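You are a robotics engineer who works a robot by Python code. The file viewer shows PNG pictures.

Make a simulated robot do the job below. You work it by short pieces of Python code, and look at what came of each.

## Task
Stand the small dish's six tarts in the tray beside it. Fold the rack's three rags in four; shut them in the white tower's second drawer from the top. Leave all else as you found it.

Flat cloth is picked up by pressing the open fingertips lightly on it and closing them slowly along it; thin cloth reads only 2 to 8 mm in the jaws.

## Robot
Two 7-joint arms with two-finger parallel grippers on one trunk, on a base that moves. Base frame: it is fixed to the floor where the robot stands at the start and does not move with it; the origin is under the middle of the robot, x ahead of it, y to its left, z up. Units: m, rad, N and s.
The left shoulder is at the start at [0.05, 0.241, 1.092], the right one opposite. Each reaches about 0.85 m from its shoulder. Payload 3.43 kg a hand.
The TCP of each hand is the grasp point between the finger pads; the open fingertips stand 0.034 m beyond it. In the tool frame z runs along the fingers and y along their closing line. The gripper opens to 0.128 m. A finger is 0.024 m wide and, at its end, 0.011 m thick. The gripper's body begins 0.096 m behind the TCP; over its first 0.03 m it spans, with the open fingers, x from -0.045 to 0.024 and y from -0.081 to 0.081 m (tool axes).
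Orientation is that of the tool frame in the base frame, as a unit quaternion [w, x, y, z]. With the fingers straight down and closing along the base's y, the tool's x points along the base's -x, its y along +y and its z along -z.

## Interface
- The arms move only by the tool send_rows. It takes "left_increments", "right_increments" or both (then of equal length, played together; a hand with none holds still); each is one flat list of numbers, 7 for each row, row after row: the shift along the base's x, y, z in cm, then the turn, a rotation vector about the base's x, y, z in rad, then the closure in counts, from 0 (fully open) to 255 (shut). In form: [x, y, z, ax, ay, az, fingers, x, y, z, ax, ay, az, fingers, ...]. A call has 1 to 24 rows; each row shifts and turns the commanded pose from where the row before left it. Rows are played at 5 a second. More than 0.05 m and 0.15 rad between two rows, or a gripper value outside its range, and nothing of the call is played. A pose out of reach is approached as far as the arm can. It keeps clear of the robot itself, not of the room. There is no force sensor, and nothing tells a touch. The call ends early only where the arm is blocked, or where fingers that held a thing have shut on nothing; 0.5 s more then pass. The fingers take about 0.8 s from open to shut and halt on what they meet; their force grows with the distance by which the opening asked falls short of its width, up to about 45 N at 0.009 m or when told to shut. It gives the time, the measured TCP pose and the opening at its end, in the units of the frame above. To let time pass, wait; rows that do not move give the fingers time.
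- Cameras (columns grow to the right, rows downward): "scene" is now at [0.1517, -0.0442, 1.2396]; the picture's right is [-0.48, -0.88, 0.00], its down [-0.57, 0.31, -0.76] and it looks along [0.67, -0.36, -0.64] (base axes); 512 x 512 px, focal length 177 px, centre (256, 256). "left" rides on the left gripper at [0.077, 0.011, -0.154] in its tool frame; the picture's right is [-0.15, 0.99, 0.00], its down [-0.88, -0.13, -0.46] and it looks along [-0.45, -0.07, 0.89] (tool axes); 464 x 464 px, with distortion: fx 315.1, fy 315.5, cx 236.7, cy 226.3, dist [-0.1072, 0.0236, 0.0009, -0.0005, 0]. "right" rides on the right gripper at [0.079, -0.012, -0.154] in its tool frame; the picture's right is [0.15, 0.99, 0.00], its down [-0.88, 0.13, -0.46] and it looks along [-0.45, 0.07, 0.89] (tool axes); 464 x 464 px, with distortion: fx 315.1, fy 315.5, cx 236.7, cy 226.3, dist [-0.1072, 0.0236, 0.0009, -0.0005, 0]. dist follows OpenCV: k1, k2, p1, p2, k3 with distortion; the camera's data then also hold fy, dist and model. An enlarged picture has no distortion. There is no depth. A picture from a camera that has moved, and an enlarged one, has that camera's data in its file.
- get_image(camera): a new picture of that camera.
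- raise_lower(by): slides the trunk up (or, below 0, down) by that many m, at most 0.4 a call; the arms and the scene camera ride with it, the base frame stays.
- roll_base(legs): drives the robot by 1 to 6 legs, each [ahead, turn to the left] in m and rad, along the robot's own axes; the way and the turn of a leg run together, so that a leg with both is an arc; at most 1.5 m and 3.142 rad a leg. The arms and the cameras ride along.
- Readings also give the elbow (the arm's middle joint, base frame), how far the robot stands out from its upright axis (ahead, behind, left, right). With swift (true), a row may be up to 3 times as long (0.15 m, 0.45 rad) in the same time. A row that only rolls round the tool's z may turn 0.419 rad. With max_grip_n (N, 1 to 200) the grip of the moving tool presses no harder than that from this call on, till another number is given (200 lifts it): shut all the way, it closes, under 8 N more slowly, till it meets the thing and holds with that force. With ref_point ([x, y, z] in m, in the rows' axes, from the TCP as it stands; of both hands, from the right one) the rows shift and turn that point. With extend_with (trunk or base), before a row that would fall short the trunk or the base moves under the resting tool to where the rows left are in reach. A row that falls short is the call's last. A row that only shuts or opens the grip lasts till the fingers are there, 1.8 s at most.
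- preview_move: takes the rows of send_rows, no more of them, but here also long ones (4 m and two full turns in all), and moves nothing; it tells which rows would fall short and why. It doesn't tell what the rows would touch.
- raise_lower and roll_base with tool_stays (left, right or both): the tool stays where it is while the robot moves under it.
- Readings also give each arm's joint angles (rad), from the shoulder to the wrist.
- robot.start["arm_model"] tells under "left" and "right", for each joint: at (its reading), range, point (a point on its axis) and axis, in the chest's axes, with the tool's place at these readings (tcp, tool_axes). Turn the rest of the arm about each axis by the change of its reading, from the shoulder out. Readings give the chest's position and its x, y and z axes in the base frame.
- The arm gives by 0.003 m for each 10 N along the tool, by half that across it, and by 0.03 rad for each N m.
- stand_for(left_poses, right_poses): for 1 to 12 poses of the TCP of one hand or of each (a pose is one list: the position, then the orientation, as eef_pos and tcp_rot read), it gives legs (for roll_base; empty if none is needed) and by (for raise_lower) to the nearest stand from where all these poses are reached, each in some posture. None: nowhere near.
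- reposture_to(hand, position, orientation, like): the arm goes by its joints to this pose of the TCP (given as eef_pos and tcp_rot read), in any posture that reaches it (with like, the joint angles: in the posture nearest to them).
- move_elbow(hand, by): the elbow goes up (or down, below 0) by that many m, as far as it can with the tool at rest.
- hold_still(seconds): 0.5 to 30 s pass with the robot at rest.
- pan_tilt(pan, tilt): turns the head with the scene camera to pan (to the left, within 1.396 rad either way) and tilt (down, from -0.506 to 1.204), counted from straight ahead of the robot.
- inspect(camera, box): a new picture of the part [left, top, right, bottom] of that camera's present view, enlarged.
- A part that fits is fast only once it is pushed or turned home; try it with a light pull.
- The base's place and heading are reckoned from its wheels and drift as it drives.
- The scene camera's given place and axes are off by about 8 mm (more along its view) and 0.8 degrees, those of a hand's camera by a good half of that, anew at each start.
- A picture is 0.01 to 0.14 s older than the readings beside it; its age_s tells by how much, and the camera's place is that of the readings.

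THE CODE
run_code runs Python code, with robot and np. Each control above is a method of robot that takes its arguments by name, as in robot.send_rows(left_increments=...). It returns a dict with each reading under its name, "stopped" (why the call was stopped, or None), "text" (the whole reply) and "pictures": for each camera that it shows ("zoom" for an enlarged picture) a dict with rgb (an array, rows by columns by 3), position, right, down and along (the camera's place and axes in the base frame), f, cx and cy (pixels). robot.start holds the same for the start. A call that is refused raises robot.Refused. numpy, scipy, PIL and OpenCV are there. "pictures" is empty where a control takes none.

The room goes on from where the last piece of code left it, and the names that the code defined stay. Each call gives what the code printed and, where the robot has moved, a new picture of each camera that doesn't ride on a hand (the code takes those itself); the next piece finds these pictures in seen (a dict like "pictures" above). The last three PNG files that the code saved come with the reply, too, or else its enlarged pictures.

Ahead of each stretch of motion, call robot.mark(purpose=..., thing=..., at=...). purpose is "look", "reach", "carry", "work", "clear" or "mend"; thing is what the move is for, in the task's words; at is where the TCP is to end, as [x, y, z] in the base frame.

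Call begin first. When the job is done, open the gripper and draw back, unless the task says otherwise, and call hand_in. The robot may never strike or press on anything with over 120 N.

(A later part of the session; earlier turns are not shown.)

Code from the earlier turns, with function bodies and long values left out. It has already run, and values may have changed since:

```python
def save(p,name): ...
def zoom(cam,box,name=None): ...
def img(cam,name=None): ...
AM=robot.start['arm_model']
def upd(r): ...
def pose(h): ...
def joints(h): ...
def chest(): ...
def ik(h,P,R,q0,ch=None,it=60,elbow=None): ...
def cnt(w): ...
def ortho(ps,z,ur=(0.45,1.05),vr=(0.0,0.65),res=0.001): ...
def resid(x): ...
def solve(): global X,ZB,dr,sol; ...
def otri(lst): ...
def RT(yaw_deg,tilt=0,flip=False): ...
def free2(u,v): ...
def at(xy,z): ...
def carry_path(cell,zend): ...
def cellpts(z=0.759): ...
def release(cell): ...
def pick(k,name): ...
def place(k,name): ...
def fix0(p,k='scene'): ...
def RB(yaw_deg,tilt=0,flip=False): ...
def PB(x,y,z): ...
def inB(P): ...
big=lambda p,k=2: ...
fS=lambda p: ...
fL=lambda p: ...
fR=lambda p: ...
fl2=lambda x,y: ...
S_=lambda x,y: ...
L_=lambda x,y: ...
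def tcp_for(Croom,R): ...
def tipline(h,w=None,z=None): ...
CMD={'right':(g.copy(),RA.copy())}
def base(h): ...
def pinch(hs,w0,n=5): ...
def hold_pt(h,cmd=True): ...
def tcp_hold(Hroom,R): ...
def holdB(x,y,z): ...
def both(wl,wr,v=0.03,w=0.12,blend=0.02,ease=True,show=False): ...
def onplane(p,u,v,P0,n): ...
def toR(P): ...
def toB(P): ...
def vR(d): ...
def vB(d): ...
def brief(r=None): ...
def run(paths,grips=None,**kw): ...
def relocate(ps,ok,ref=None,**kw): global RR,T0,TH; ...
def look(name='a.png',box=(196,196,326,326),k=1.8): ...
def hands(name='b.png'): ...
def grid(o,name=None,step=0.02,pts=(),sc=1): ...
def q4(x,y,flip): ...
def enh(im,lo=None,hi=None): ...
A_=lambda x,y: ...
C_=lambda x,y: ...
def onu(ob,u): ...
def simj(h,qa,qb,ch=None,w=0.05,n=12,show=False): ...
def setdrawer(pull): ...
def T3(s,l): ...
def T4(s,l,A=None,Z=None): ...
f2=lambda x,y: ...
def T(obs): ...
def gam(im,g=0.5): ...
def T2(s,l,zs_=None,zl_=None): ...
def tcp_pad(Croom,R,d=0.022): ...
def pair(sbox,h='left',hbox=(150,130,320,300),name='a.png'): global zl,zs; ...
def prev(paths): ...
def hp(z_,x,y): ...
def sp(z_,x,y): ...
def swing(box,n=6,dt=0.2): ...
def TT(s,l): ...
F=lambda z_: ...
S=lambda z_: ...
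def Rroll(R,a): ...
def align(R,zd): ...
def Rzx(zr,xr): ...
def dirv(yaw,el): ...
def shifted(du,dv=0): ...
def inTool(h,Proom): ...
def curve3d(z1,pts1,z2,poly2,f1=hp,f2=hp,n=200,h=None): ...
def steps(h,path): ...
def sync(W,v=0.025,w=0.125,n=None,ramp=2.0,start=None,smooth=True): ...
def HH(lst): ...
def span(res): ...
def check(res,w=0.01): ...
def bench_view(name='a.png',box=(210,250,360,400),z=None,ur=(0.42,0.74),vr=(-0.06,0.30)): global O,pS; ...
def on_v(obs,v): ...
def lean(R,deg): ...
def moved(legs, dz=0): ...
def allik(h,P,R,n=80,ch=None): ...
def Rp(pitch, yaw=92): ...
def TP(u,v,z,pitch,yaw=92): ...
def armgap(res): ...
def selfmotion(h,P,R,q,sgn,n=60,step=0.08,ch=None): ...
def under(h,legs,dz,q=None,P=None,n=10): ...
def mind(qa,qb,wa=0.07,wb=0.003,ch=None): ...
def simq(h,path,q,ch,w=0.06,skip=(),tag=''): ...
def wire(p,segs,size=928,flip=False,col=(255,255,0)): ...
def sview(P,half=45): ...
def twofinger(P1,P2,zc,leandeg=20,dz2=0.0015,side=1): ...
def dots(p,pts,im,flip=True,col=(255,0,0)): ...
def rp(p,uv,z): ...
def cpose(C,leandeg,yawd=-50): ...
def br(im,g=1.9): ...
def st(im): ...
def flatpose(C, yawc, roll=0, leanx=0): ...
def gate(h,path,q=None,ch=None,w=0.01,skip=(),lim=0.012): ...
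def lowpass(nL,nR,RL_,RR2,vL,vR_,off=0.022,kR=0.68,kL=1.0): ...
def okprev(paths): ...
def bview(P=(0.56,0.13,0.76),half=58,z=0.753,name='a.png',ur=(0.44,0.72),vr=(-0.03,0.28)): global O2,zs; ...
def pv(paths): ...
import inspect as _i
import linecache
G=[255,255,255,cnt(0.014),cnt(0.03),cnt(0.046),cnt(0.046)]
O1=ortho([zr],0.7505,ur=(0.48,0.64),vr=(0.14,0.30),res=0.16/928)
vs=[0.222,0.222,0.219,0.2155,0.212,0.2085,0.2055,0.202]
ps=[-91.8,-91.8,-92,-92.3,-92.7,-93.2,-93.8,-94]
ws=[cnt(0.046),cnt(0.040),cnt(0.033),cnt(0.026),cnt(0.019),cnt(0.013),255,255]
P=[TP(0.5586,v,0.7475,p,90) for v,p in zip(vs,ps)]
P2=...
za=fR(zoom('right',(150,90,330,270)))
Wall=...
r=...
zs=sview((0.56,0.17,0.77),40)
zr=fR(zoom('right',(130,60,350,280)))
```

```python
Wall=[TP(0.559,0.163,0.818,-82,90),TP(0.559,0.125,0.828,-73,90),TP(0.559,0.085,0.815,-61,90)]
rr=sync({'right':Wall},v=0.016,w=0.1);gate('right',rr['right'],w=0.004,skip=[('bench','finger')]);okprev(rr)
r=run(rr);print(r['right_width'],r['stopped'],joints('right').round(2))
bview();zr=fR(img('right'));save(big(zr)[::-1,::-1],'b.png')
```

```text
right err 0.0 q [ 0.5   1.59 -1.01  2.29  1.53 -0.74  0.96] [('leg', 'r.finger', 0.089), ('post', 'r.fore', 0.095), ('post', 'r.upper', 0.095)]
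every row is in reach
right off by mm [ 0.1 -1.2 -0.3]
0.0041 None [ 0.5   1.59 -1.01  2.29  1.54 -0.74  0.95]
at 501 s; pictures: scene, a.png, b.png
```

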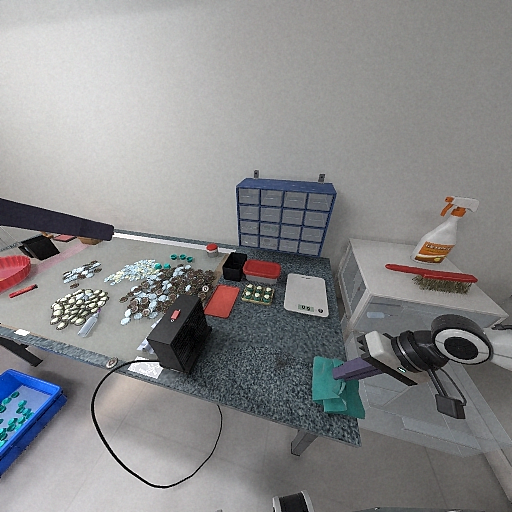

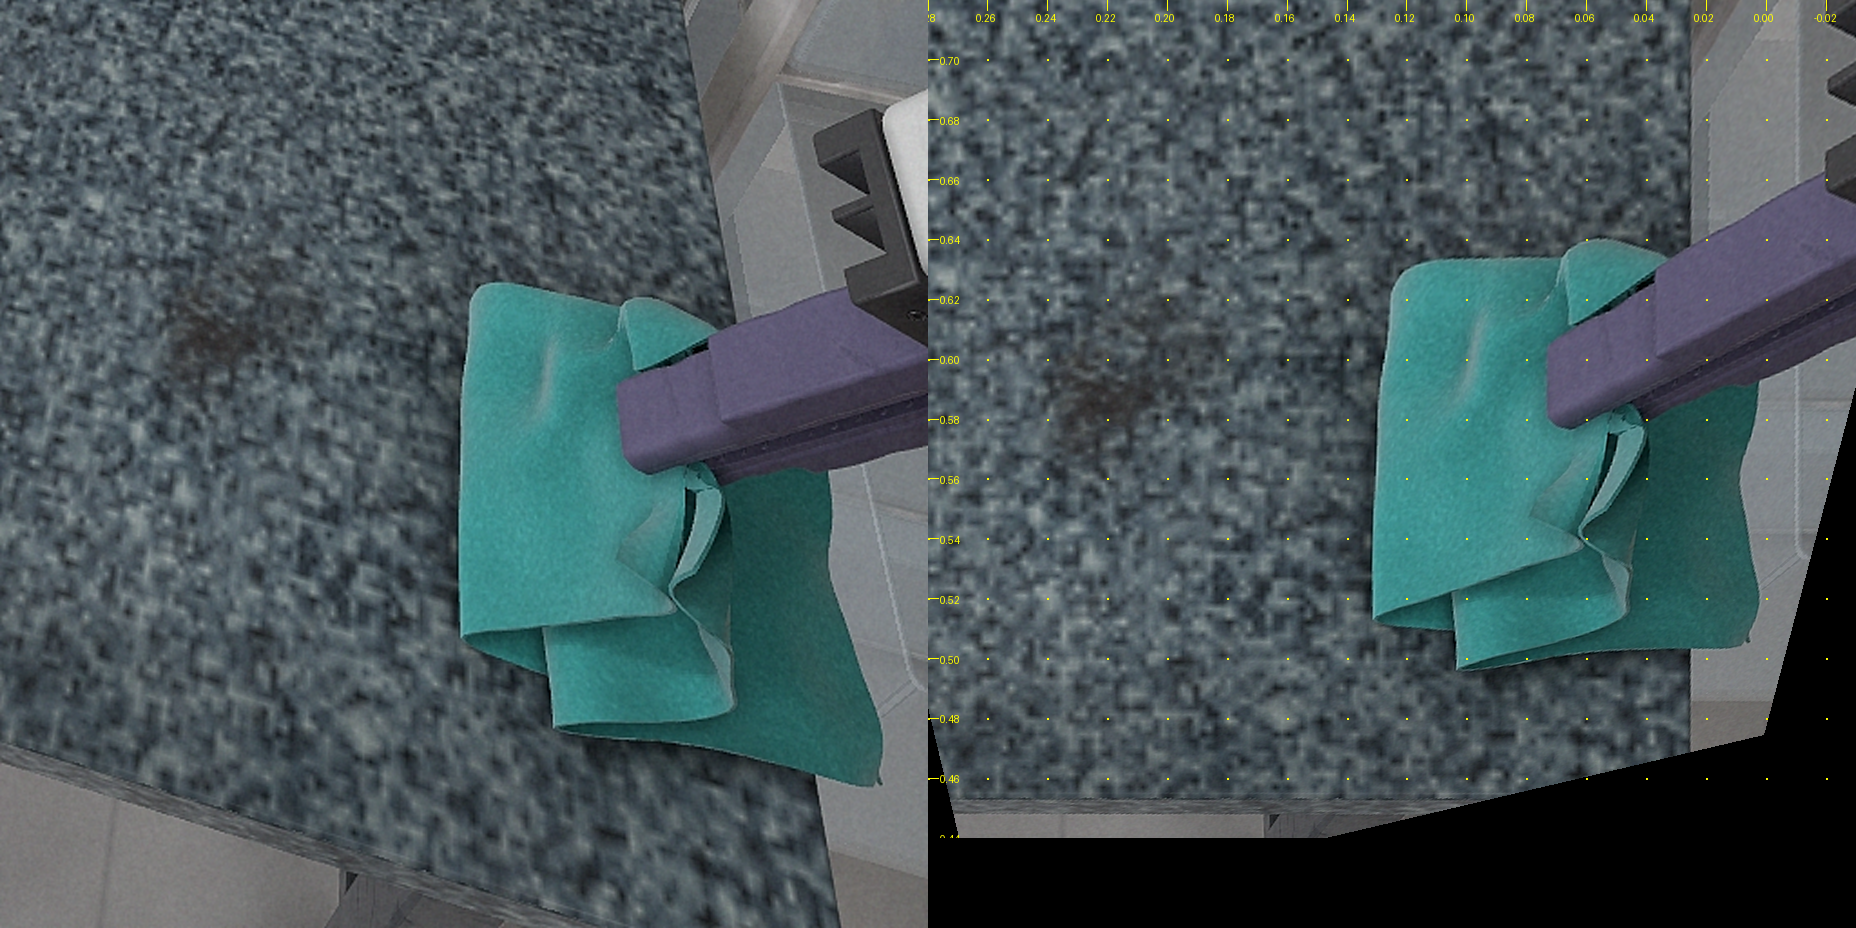

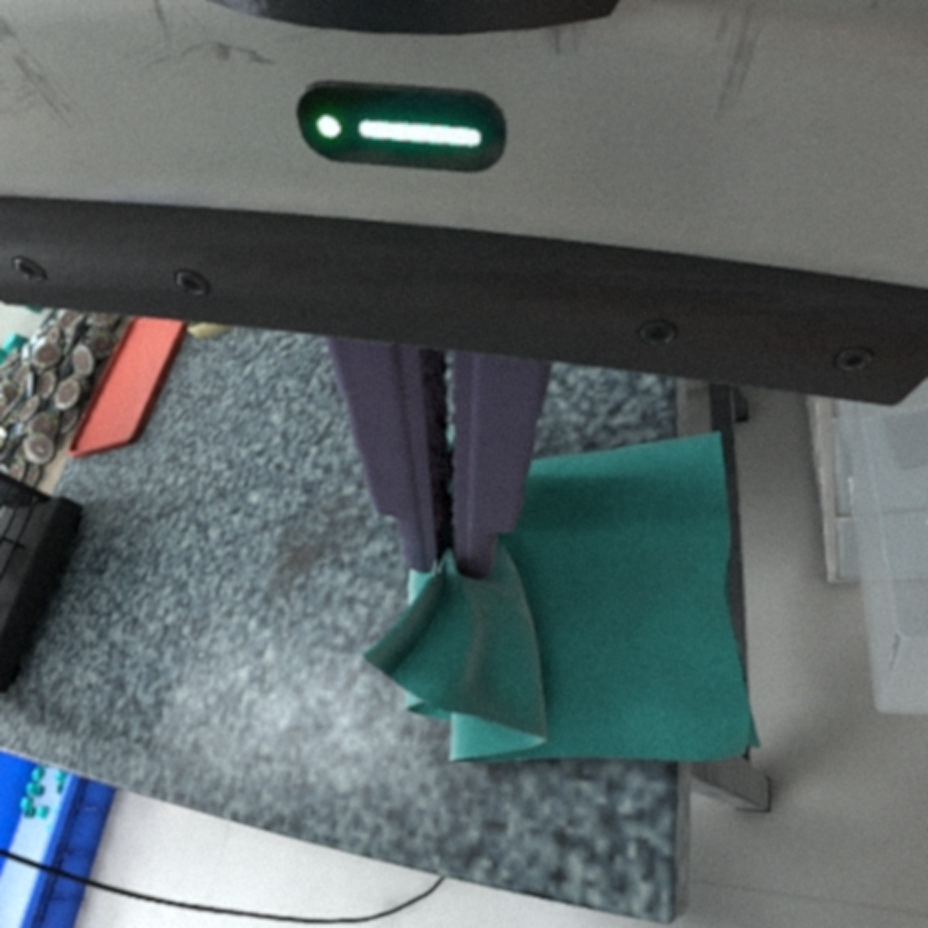

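```python
for pf in (-45,-38,-32):
    W2=[TP(0.559,0.056,0.793,(-61+pf)/2,90),TP(0.559,0.036,0.771,pf,90)]
    rr=sync({'right':W2},v=0.016,w=0.1)
    q=simq('right',rr['right'],joints('right'),chest(),0.004,skip=[('bench','finger')]);prev(rr)
print(np.array(AM['right']['range']).round(2).tolist())
c0=chest()
for dz in(-0.1,-0.17):
    q=joints('right')
    for k in np.linspace(0,1,8): q,e,_=ik('right',*base('right'),q,(c0[0]+[0,0,dz*k],c0[1]))
    print(dz,q.round(2),e)
    W2=[TP(0.559,0.056,0.793,-45,90),TP(0.559,0.036,0.769,-28,90)]
    rr=sync({'right':W2},v=0.016,w=0.1);simq('right',rr['right'],q,(c0[0]+[0,0,dz],c0[1]),0.004,skip=[('bench','finger')])
```

```text
right err 0.0 q [ 0.48  1.66 -1.35  1.99  2.59 -0.49 -0.32] elb [ 0.41 -0.29  1.19] [('leg', 'r.finger', 0.048), ('post', 'r.fore', 0.084), ('post', 'r.upper', 0.084), ('shelf', 'r.fore', 0.091)]
every row is in reach
 right err 0.0 q [ 0.95  1.63 -1.86  1.89  2.84 -0.6  -0.61] elb [ 0.41 -0.29  1.17] [('leg', 'r.finger', 0.046), ('post', 'r.fore', 0.082), ('post', 'r.upper', 0.082), ('shelf', 'r.fore', 0.086)]
every row is in reach
 right err 0.0182 q [ 1.66  1.68 -2.55  1.84  2.84 -0.7  -0.64] elb [ 0.39 -0.3   1.16] [('leg', 'r.finger', 0.051), ('post', 'r.fore', 0.072), ('post', 'r.upper', 0.072), ('shelf', 'r.fore', 0.074)]
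right hand would fall short: row 6 (row 6: joint 5 at its end (1 is at the shoulder); short by 0.01 m and 0.07 rad; another posture of the arm reaches the last pose; with extend_with the robot looks for a place from which the rows are in reach)
[[-1.15, 2.97], [-0.4, 2.57], [-2.57, 2.57], [0.03, 2.51], [-2.86, 2.86], [-2.01, 2.01], [-3.0, 3.0]]
-0.1 [ 0.67  1.73 -0.83  2.39  1.83 -0.94  0.96] 7.412905525164814e-10
 right err 0.0 q [ 1.2   1.83 -1.93  1.97  2.84 -0.84 -0.52] elb [ 0.36 -0.31  1.09] [('leg', 'r.finger', 0.043), ('post', 'r.fore', 0.057), ('post', 'r.upper', 0.057), ('shelf', 'r.fore', 0.059)]
-0.17 [ 0.79  1.75 -0.66  2.38  2.02 -1.14  1.  ] 1.1800059557215498e-11
 right err 0.0 q [ 1.08  1.96 -1.63  2.08  2.81 -0.92 -0.33] elb [ 0.33 -0.31  1.05] [('leg', 'r.finger', 0.043), ('post', 'r.fore', 0.057), ('post', 'r.upper', 0.057), ('shelf', 'r.fore', 0.065)]
at 501 s; pictures: scene
```

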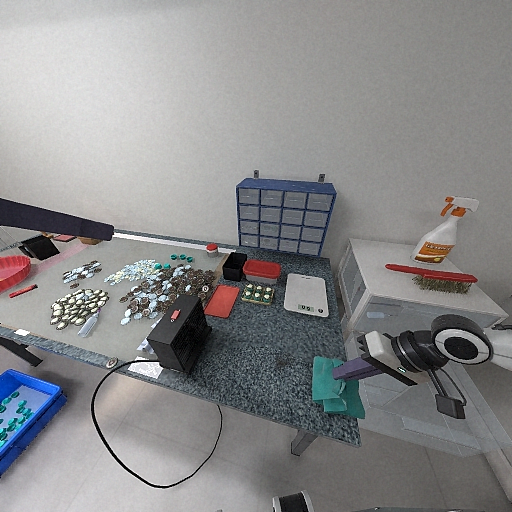

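```python
robot.mark(purpose='work',thing='teal rag: second fold',at=[float(x) for x in TP(0.559,0.036,0.769,-30,90)[0]])
P0=base('right')
r=upd(robot.raise_lower(by=-0.17,tool_stays='right'));CMD.clear();print(r['stopped'],r['right_width'],vR(pose('right')[0]-P0[0])*1000)
W2=[TP(0.560,0.056,0.793,-46,90),TP(0.561,0.037,0.770,-30,90)]
rr=sync({'right':W2},v=0.014,w=0.1);gate('right',rr['right'],w=0.004,skip=[('bench','finger')]);okprev(rr)
r=run(rr);print(r['right_width'],r['stopped'],joints('right').round(2))
bview(P=(0.56,0.07,0.76),half=60,ur=(0.46,0.68),vr=(-0.04,0.18));zr=fR(zoom('right',(110,60,350,300)));save(F(zr),'b.png')
```

```text
None 0.0041 [-0.1814 -0.6116  0.1629]
right err 0.0 q [ 1.07  1.97 -1.59  2.1   2.77 -0.9  -0.27] [('leg', 'r.finger', 0.044), ('post', 'r.fore', 0.057), ('post', 'r.upper', 0.057)]
every row is in reach
0.0041 None [ 1.08  1.96 -1.59  2.1   2.76 -0.9  -0.27]
at 506 s; pictures: scene, a.png, b.png
```

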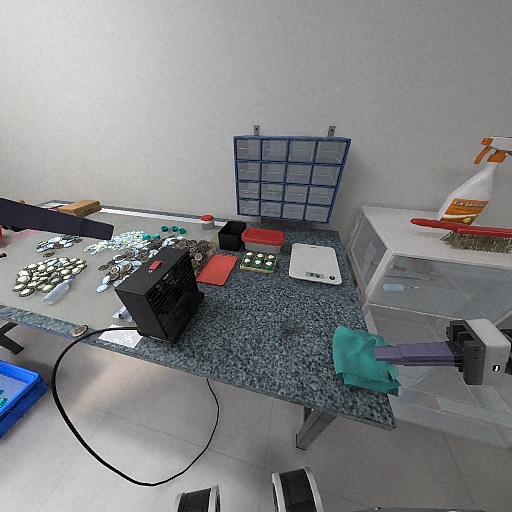

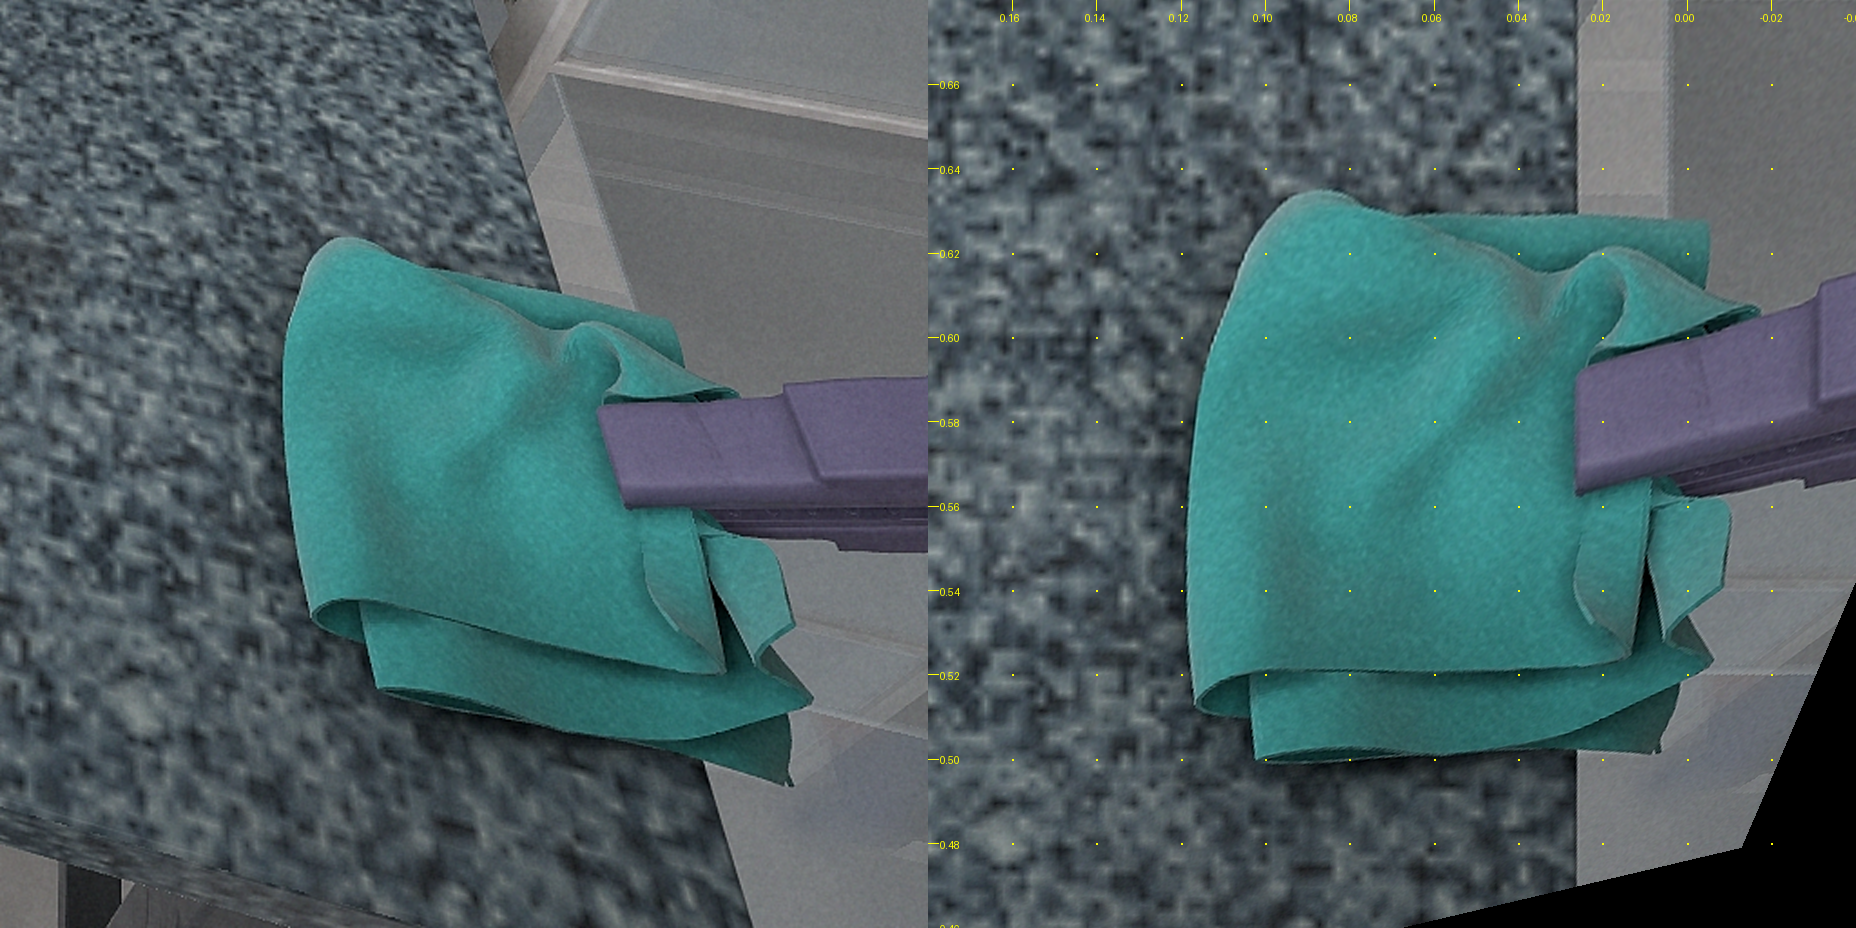

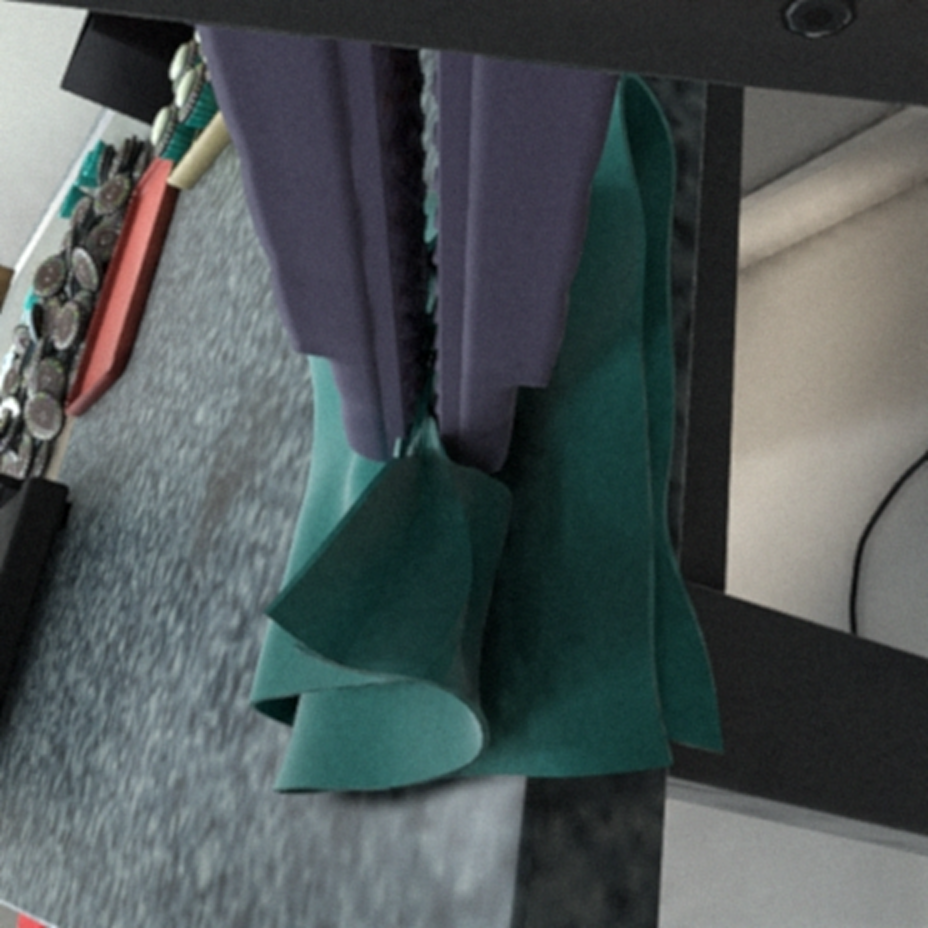

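```python
robot.mark(purpose='clear',thing='teal rag',at=[float(x) for x in TP(0.562,-0.035,0.772,-28,90)[0]])
P=[TP(0.561,0.037,0.771,-30,90),TP(0.561,0.037,0.774,-30,90),TP(0.561,0.034,0.776,-29,90),TP(0.561,0.024,0.776,-28,90),TP(0.561,0.008,0.775,-28,90),TP(0.562,-0.010,0.774,-28,90),TP(0.562,-0.026,0.773,-28,90),TP(0.562,-0.035,0.772,-28,90)]
G=[cnt(0.022)]*4+[cnt(0.028),cnt(0.04),cnt(0.055),cnt(0.068)]
gate('right',P,w=0.022,skip=[('bench','finger')]);okprev({'right':P})
r=run({'right':P},{'right':G});print(r['right_width'],r['stopped'],joints('right').round(2))
bview(P=(0.56,0.07,0.76),half=60,ur=(0.46,0.68),vr=(-0.04,0.18));zr=fR(zoom('right',(110,60,350,300)));save(br(F(zr),1.4),'b.png')
```

```text
right err 0.0 q [ 1.11  2.02 -1.67  1.89  2.84 -1.15 -0.42] [('leg', 'r.finger', 0.04), ('post', 'r.fore', 0.056), ('post', 'r.upper', 0.056)]
every row is in reach
0.0682 None [ 1.34  2.03 -1.81  1.89  2.73 -1.18 -0.33]
at 508 s; pictures: scene, a.png, b.png
```

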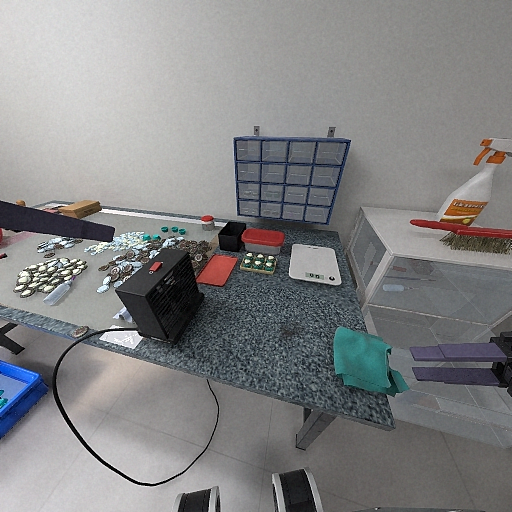

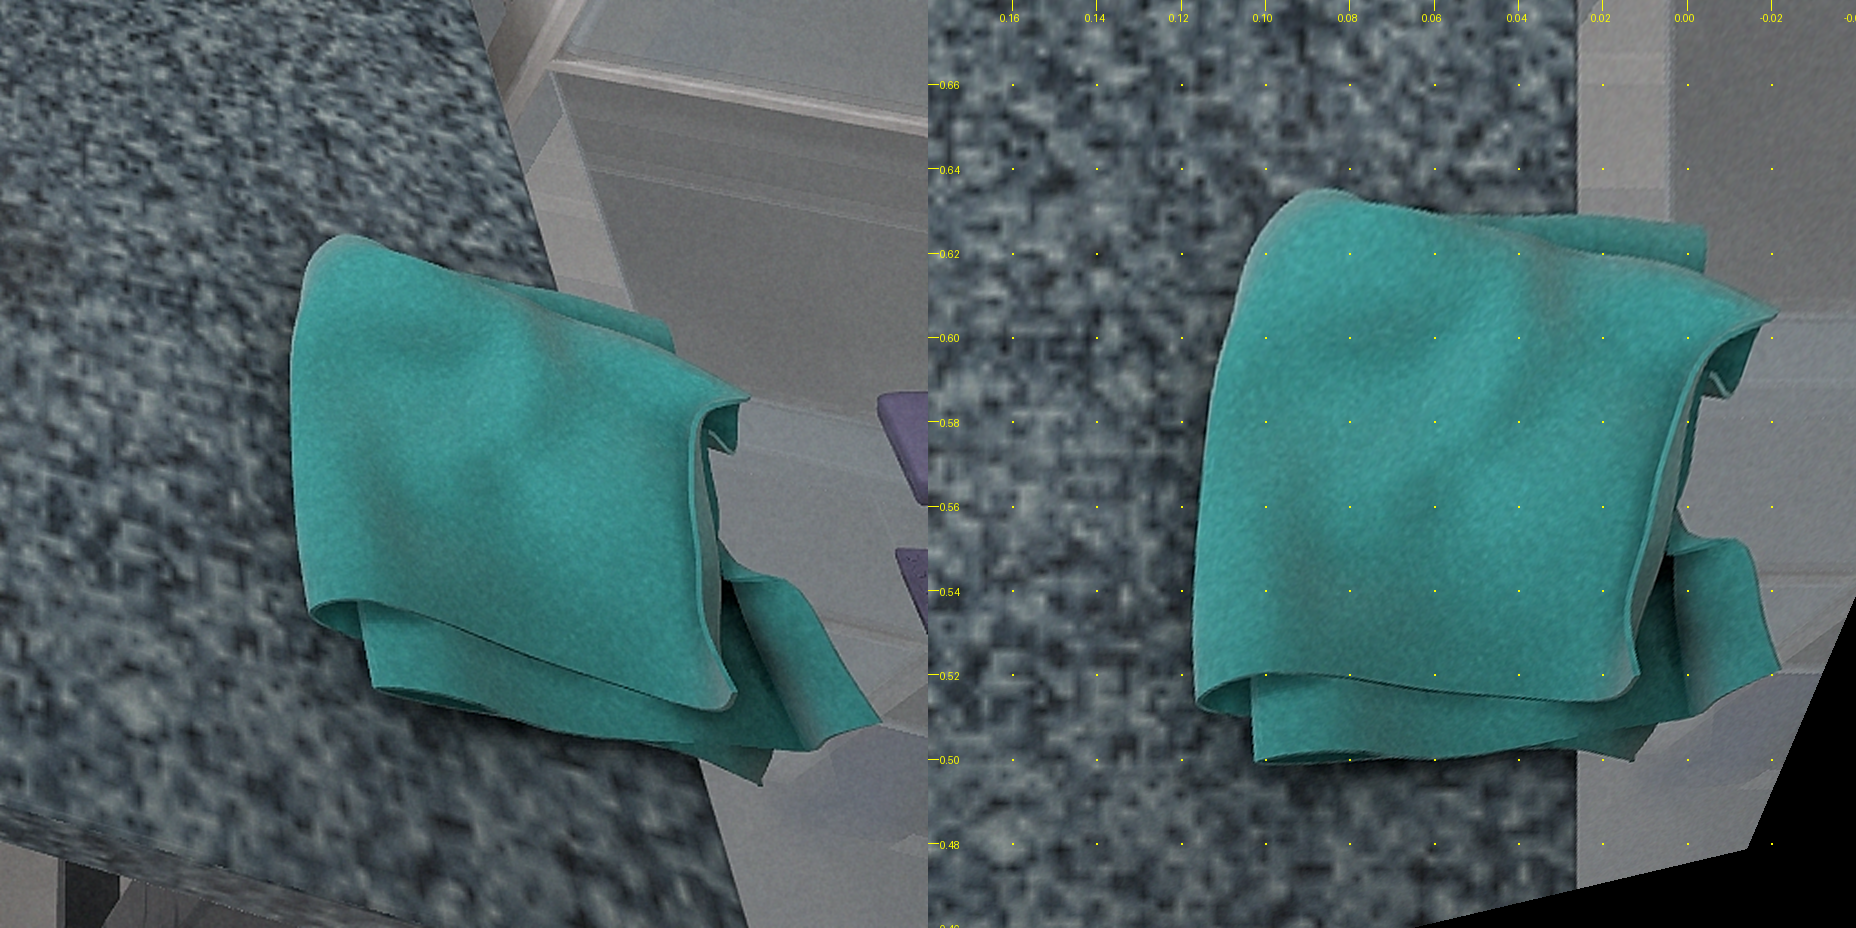

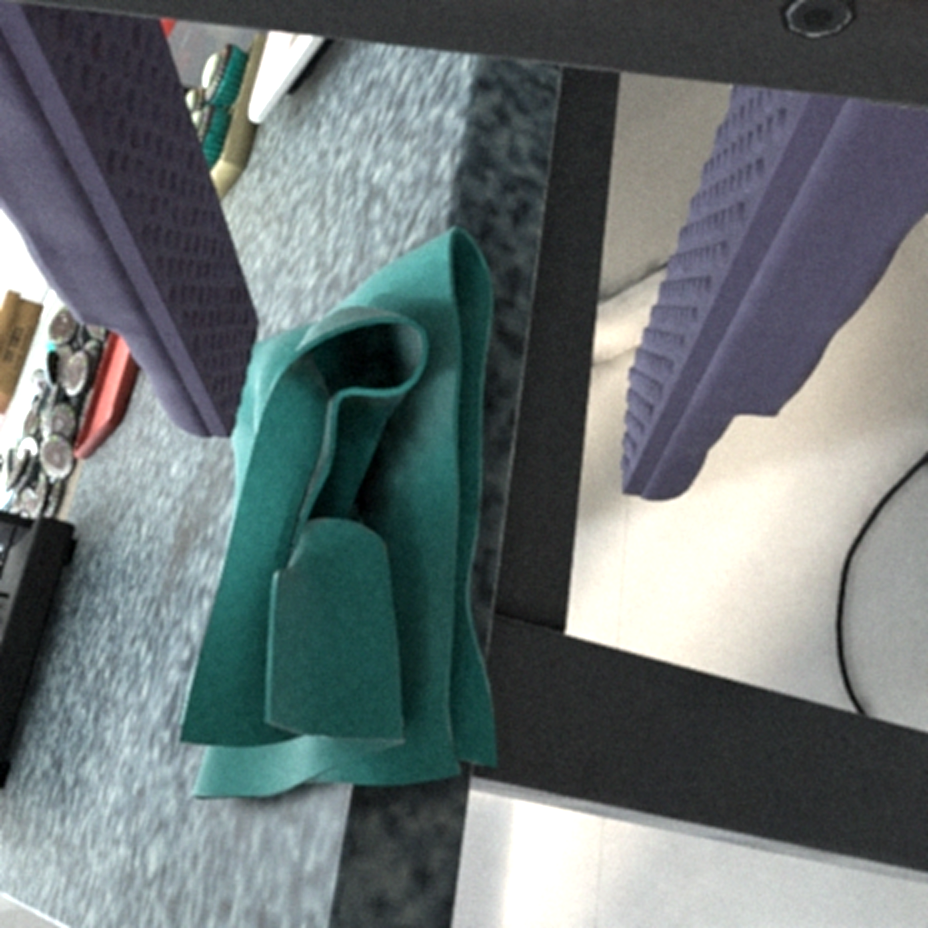

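```python
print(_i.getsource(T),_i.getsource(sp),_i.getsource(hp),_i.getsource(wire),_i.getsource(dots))
for nm,a,b in [('top corner',(737,693),(182,741)),('2nd corner',(882,721),(268,722)),('bottom corner',(762,785),(496,765)),('2nd kink',(786,579),(273,573)),('tube end',(750,399),(385,310)),('bottom tube',(668,322),(455,229))]:
    print(nm,T([sp(zs,*a),hp(zr,*b)]))
```

```text
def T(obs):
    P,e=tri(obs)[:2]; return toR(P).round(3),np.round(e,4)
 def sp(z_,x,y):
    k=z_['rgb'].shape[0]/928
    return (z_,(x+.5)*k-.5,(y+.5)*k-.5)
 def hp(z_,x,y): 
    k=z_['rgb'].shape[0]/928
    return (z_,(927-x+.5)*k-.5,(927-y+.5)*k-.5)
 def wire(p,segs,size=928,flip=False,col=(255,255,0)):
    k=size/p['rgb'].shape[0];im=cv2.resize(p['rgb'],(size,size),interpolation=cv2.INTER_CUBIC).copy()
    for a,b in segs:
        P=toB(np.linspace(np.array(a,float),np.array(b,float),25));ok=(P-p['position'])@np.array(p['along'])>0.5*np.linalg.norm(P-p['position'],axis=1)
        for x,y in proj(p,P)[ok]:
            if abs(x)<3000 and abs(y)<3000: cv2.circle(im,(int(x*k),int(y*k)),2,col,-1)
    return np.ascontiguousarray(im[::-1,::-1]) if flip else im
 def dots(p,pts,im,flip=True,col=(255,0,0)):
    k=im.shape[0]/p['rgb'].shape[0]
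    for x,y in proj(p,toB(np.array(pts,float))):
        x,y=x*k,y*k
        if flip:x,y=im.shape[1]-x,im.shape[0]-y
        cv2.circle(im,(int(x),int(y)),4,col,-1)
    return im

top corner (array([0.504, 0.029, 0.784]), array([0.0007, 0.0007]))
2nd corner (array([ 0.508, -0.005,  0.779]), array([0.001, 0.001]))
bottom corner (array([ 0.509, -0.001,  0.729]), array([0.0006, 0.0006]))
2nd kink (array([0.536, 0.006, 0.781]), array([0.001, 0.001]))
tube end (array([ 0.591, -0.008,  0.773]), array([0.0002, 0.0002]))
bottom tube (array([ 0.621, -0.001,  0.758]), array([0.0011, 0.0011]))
at 508 s; pictures: none, as the robot has not moved
```

```python
Wg=[TP(0.560,-0.012,0.764,-30,90),TP(0.558,0.024,0.755,-31,90)]
rr=sync({'right':Wg},v=0.014)
gate('right',rr['right'],w=0.095,skip=[('leg','finger'),('bench','finger')]);okprev(rr)
robot.mark(purpose='reach',thing='folded teal rag',at=[float(x) for x in Wg[-1][0]])
n=len(rr['right'])
r=run(rr,{'right':[cnt(0.095)]*(n-1)+[cnt(0.085)]})
r=run({'right':[base('right')]*3},{'right':[cnt(0.065),cnt(0.048),cnt(0.034)]});print(r['right_width'],joints('right').round(2))
zs=sview((0.56,0.04,0.76),50);zr=fR(zoom('right',(110,60,350,300)));save(br(np.hstack([S(zs),F(zr)]),1.4),'b.png')
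```

```text
right err 0.0 q [ 1.3   1.98 -1.8   2.07  2.64 -0.95 -0.21] [('post', 'r.fore', 0.053), ('post', 'r.upper', 0.053), ('dfront', 'r.finger', 0.062)]
every row is in reach
0.0325 [ 1.3   1.97 -1.79  2.07  2.65 -0.95 -0.22]
at 514 s; pictures: scene, b.png
```

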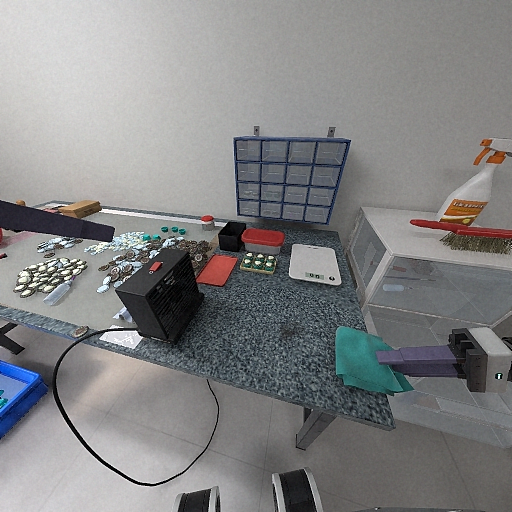

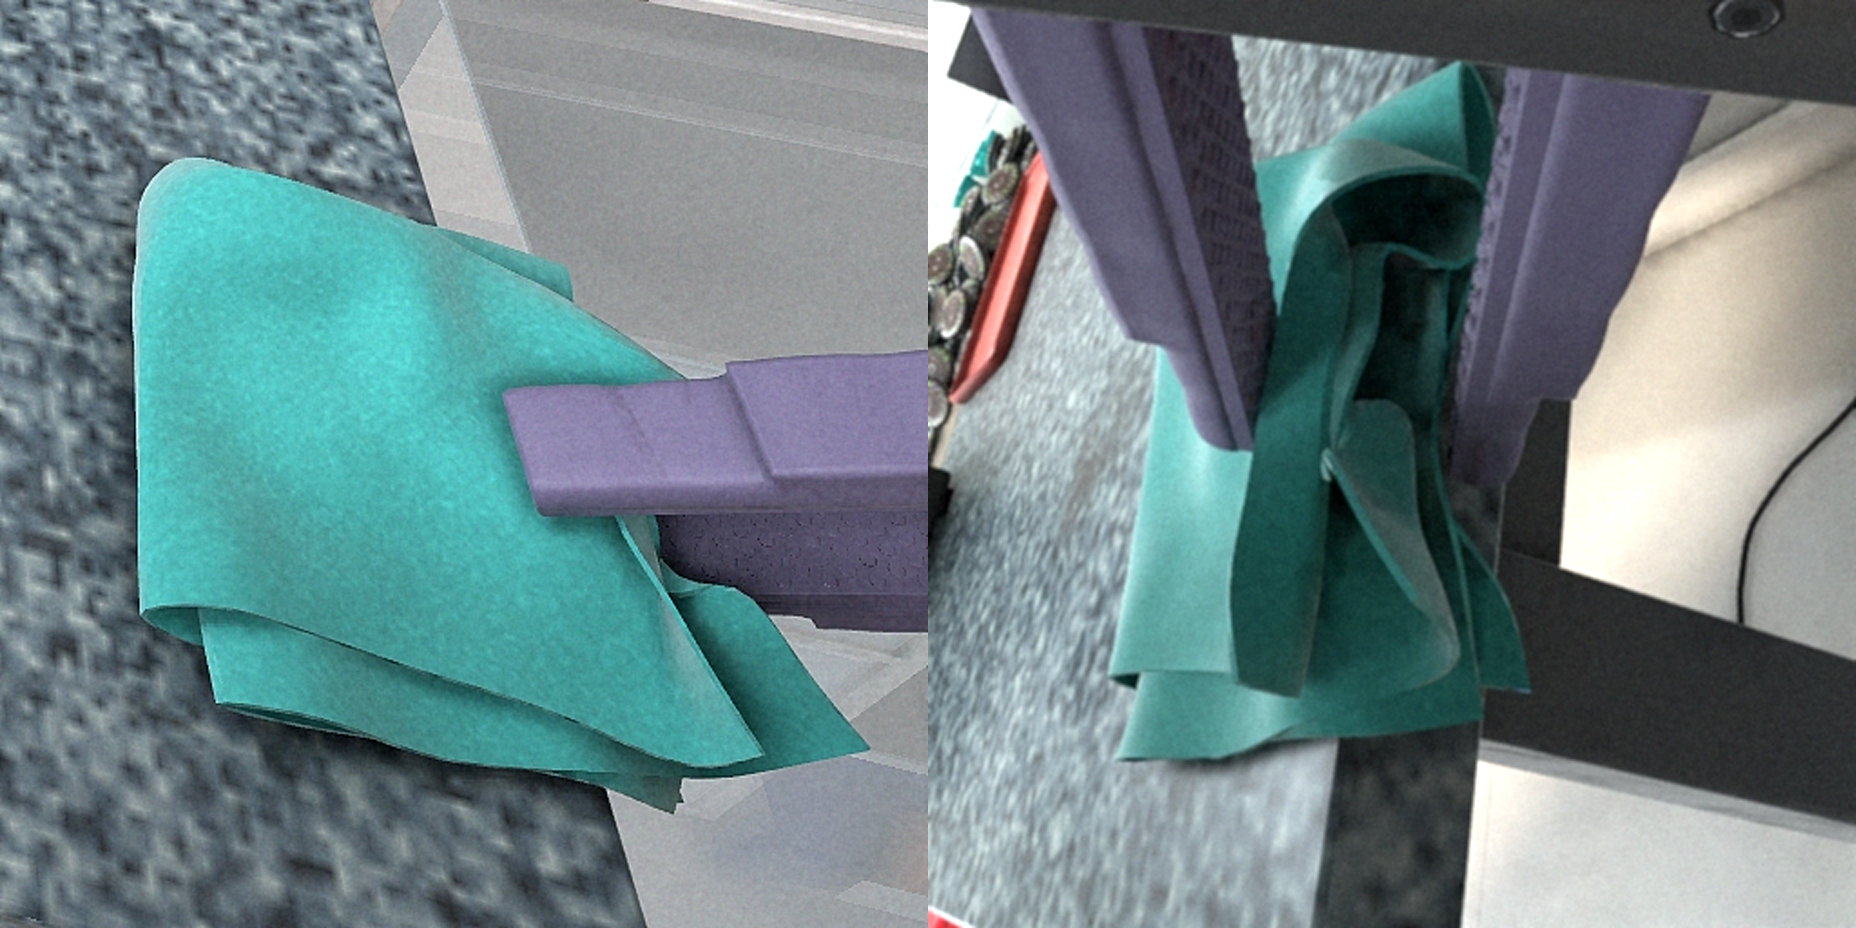

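```python
r=run({'right':[base('right')]*3},{'right':[cnt(0.022),cnt(0.013),255]},max_grip_n=18)
if r['right_width']>0.007: r=run({'right':[base('right')]},{'right':255})
print(r['right_width'])
za=fR(zoom('right',(130,80,330,280)))
Wl=[TP(0.560,0.024,0.782,-39,90),TP(0.565,0.024,0.828,-56,90)]
rr=sync({'right':Wl},v=0.018,w=0.11);gate('right',rr['right'],w=0.005,skip=[('leg','finger'),('bench','finger')]);okprev(rr)
robot.mark(purpose='carry',thing='folded teal rag',at=[float(x) for x in TP(0.705,-0.175,0.468,-60,90)[0]])
assert 0.003<r['right_width']<0.009
r=run(rr);print(r['right_width'],joints('right').round(2))
zs=sview((0.56,0.04,0.79),55);zr=fR(zoom('right',(110,90,350,330)));save(br(np.hstack([S(zs),F(zr)]),1.3),'b.png');save(br(F(za),1.4),'a.png')
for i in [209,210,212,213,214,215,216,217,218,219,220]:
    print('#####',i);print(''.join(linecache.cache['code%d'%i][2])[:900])
```

```text
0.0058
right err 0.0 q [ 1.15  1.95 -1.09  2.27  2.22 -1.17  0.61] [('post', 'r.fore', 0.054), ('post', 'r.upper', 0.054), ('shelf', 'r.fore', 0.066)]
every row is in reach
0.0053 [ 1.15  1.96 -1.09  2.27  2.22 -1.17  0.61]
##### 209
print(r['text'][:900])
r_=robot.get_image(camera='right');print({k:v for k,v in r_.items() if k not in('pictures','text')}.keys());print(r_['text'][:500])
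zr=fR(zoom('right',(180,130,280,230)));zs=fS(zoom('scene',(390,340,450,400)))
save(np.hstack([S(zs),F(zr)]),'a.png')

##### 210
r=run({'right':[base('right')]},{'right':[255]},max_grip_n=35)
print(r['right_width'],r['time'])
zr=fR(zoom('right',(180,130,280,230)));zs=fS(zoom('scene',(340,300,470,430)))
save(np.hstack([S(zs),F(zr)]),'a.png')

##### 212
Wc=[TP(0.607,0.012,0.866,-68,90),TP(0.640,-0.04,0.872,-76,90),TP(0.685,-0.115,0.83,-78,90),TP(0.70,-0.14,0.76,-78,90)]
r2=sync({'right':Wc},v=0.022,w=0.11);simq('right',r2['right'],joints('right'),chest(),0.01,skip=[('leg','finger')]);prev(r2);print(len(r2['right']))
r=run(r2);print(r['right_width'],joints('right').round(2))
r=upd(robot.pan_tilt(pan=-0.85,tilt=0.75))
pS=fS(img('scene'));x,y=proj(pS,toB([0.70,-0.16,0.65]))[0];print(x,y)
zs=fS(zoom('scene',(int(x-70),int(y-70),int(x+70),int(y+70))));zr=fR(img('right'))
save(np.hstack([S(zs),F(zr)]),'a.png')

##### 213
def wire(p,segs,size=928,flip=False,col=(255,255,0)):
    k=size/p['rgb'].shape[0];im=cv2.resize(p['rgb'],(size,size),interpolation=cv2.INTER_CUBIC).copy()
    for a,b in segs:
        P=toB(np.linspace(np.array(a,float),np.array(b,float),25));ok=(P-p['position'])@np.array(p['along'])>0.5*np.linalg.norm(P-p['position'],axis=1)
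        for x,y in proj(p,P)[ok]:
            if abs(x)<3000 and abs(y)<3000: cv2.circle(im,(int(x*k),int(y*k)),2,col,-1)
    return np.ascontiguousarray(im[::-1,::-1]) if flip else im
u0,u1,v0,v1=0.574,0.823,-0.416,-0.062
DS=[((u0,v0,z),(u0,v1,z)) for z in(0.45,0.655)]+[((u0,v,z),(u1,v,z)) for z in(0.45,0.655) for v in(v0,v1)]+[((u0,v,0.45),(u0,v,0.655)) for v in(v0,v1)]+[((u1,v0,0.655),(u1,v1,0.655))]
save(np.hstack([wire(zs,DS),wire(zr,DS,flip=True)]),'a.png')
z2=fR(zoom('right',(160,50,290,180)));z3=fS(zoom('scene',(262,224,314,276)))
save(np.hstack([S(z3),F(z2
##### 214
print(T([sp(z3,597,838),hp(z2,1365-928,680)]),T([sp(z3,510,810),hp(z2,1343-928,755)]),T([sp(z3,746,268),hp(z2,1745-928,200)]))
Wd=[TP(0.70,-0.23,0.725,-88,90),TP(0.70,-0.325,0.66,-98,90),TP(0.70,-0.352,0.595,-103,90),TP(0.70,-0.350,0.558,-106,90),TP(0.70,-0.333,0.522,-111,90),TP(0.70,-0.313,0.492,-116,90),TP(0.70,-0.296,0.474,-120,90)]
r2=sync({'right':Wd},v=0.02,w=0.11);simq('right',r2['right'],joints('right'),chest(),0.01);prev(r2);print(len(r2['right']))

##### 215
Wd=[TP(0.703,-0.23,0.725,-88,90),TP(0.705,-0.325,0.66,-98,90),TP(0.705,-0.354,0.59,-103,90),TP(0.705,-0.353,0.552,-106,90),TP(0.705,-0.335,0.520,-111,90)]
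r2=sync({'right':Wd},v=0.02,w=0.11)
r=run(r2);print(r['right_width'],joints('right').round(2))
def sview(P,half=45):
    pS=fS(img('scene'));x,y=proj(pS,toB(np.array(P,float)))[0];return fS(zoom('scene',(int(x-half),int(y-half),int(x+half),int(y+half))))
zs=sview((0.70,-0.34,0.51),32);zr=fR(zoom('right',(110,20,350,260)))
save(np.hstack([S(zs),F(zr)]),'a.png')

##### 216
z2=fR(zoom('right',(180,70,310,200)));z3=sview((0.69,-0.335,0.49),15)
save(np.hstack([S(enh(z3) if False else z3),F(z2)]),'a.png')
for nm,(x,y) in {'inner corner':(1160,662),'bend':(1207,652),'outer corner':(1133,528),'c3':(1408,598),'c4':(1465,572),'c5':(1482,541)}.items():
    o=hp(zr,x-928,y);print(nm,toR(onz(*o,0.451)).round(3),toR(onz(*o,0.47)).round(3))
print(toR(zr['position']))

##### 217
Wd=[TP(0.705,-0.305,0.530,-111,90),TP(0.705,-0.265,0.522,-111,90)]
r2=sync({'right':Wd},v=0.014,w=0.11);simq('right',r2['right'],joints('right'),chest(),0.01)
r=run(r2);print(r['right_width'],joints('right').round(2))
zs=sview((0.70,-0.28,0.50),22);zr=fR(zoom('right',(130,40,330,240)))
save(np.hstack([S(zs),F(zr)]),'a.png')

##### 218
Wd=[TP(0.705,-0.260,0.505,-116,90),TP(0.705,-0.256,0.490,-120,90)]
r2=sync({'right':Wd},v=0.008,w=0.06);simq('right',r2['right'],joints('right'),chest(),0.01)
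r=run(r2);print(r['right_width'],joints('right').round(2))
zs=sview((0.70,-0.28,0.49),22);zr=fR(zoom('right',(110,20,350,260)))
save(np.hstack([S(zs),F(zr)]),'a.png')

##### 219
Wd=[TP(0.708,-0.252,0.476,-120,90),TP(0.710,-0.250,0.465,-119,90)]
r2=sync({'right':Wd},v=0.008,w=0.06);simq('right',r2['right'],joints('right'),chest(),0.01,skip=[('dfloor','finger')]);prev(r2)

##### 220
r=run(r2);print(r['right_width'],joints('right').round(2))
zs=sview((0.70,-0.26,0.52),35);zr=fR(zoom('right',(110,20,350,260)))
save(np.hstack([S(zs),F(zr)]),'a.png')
at 518 s; pictures: scene, b.png, a.png
```

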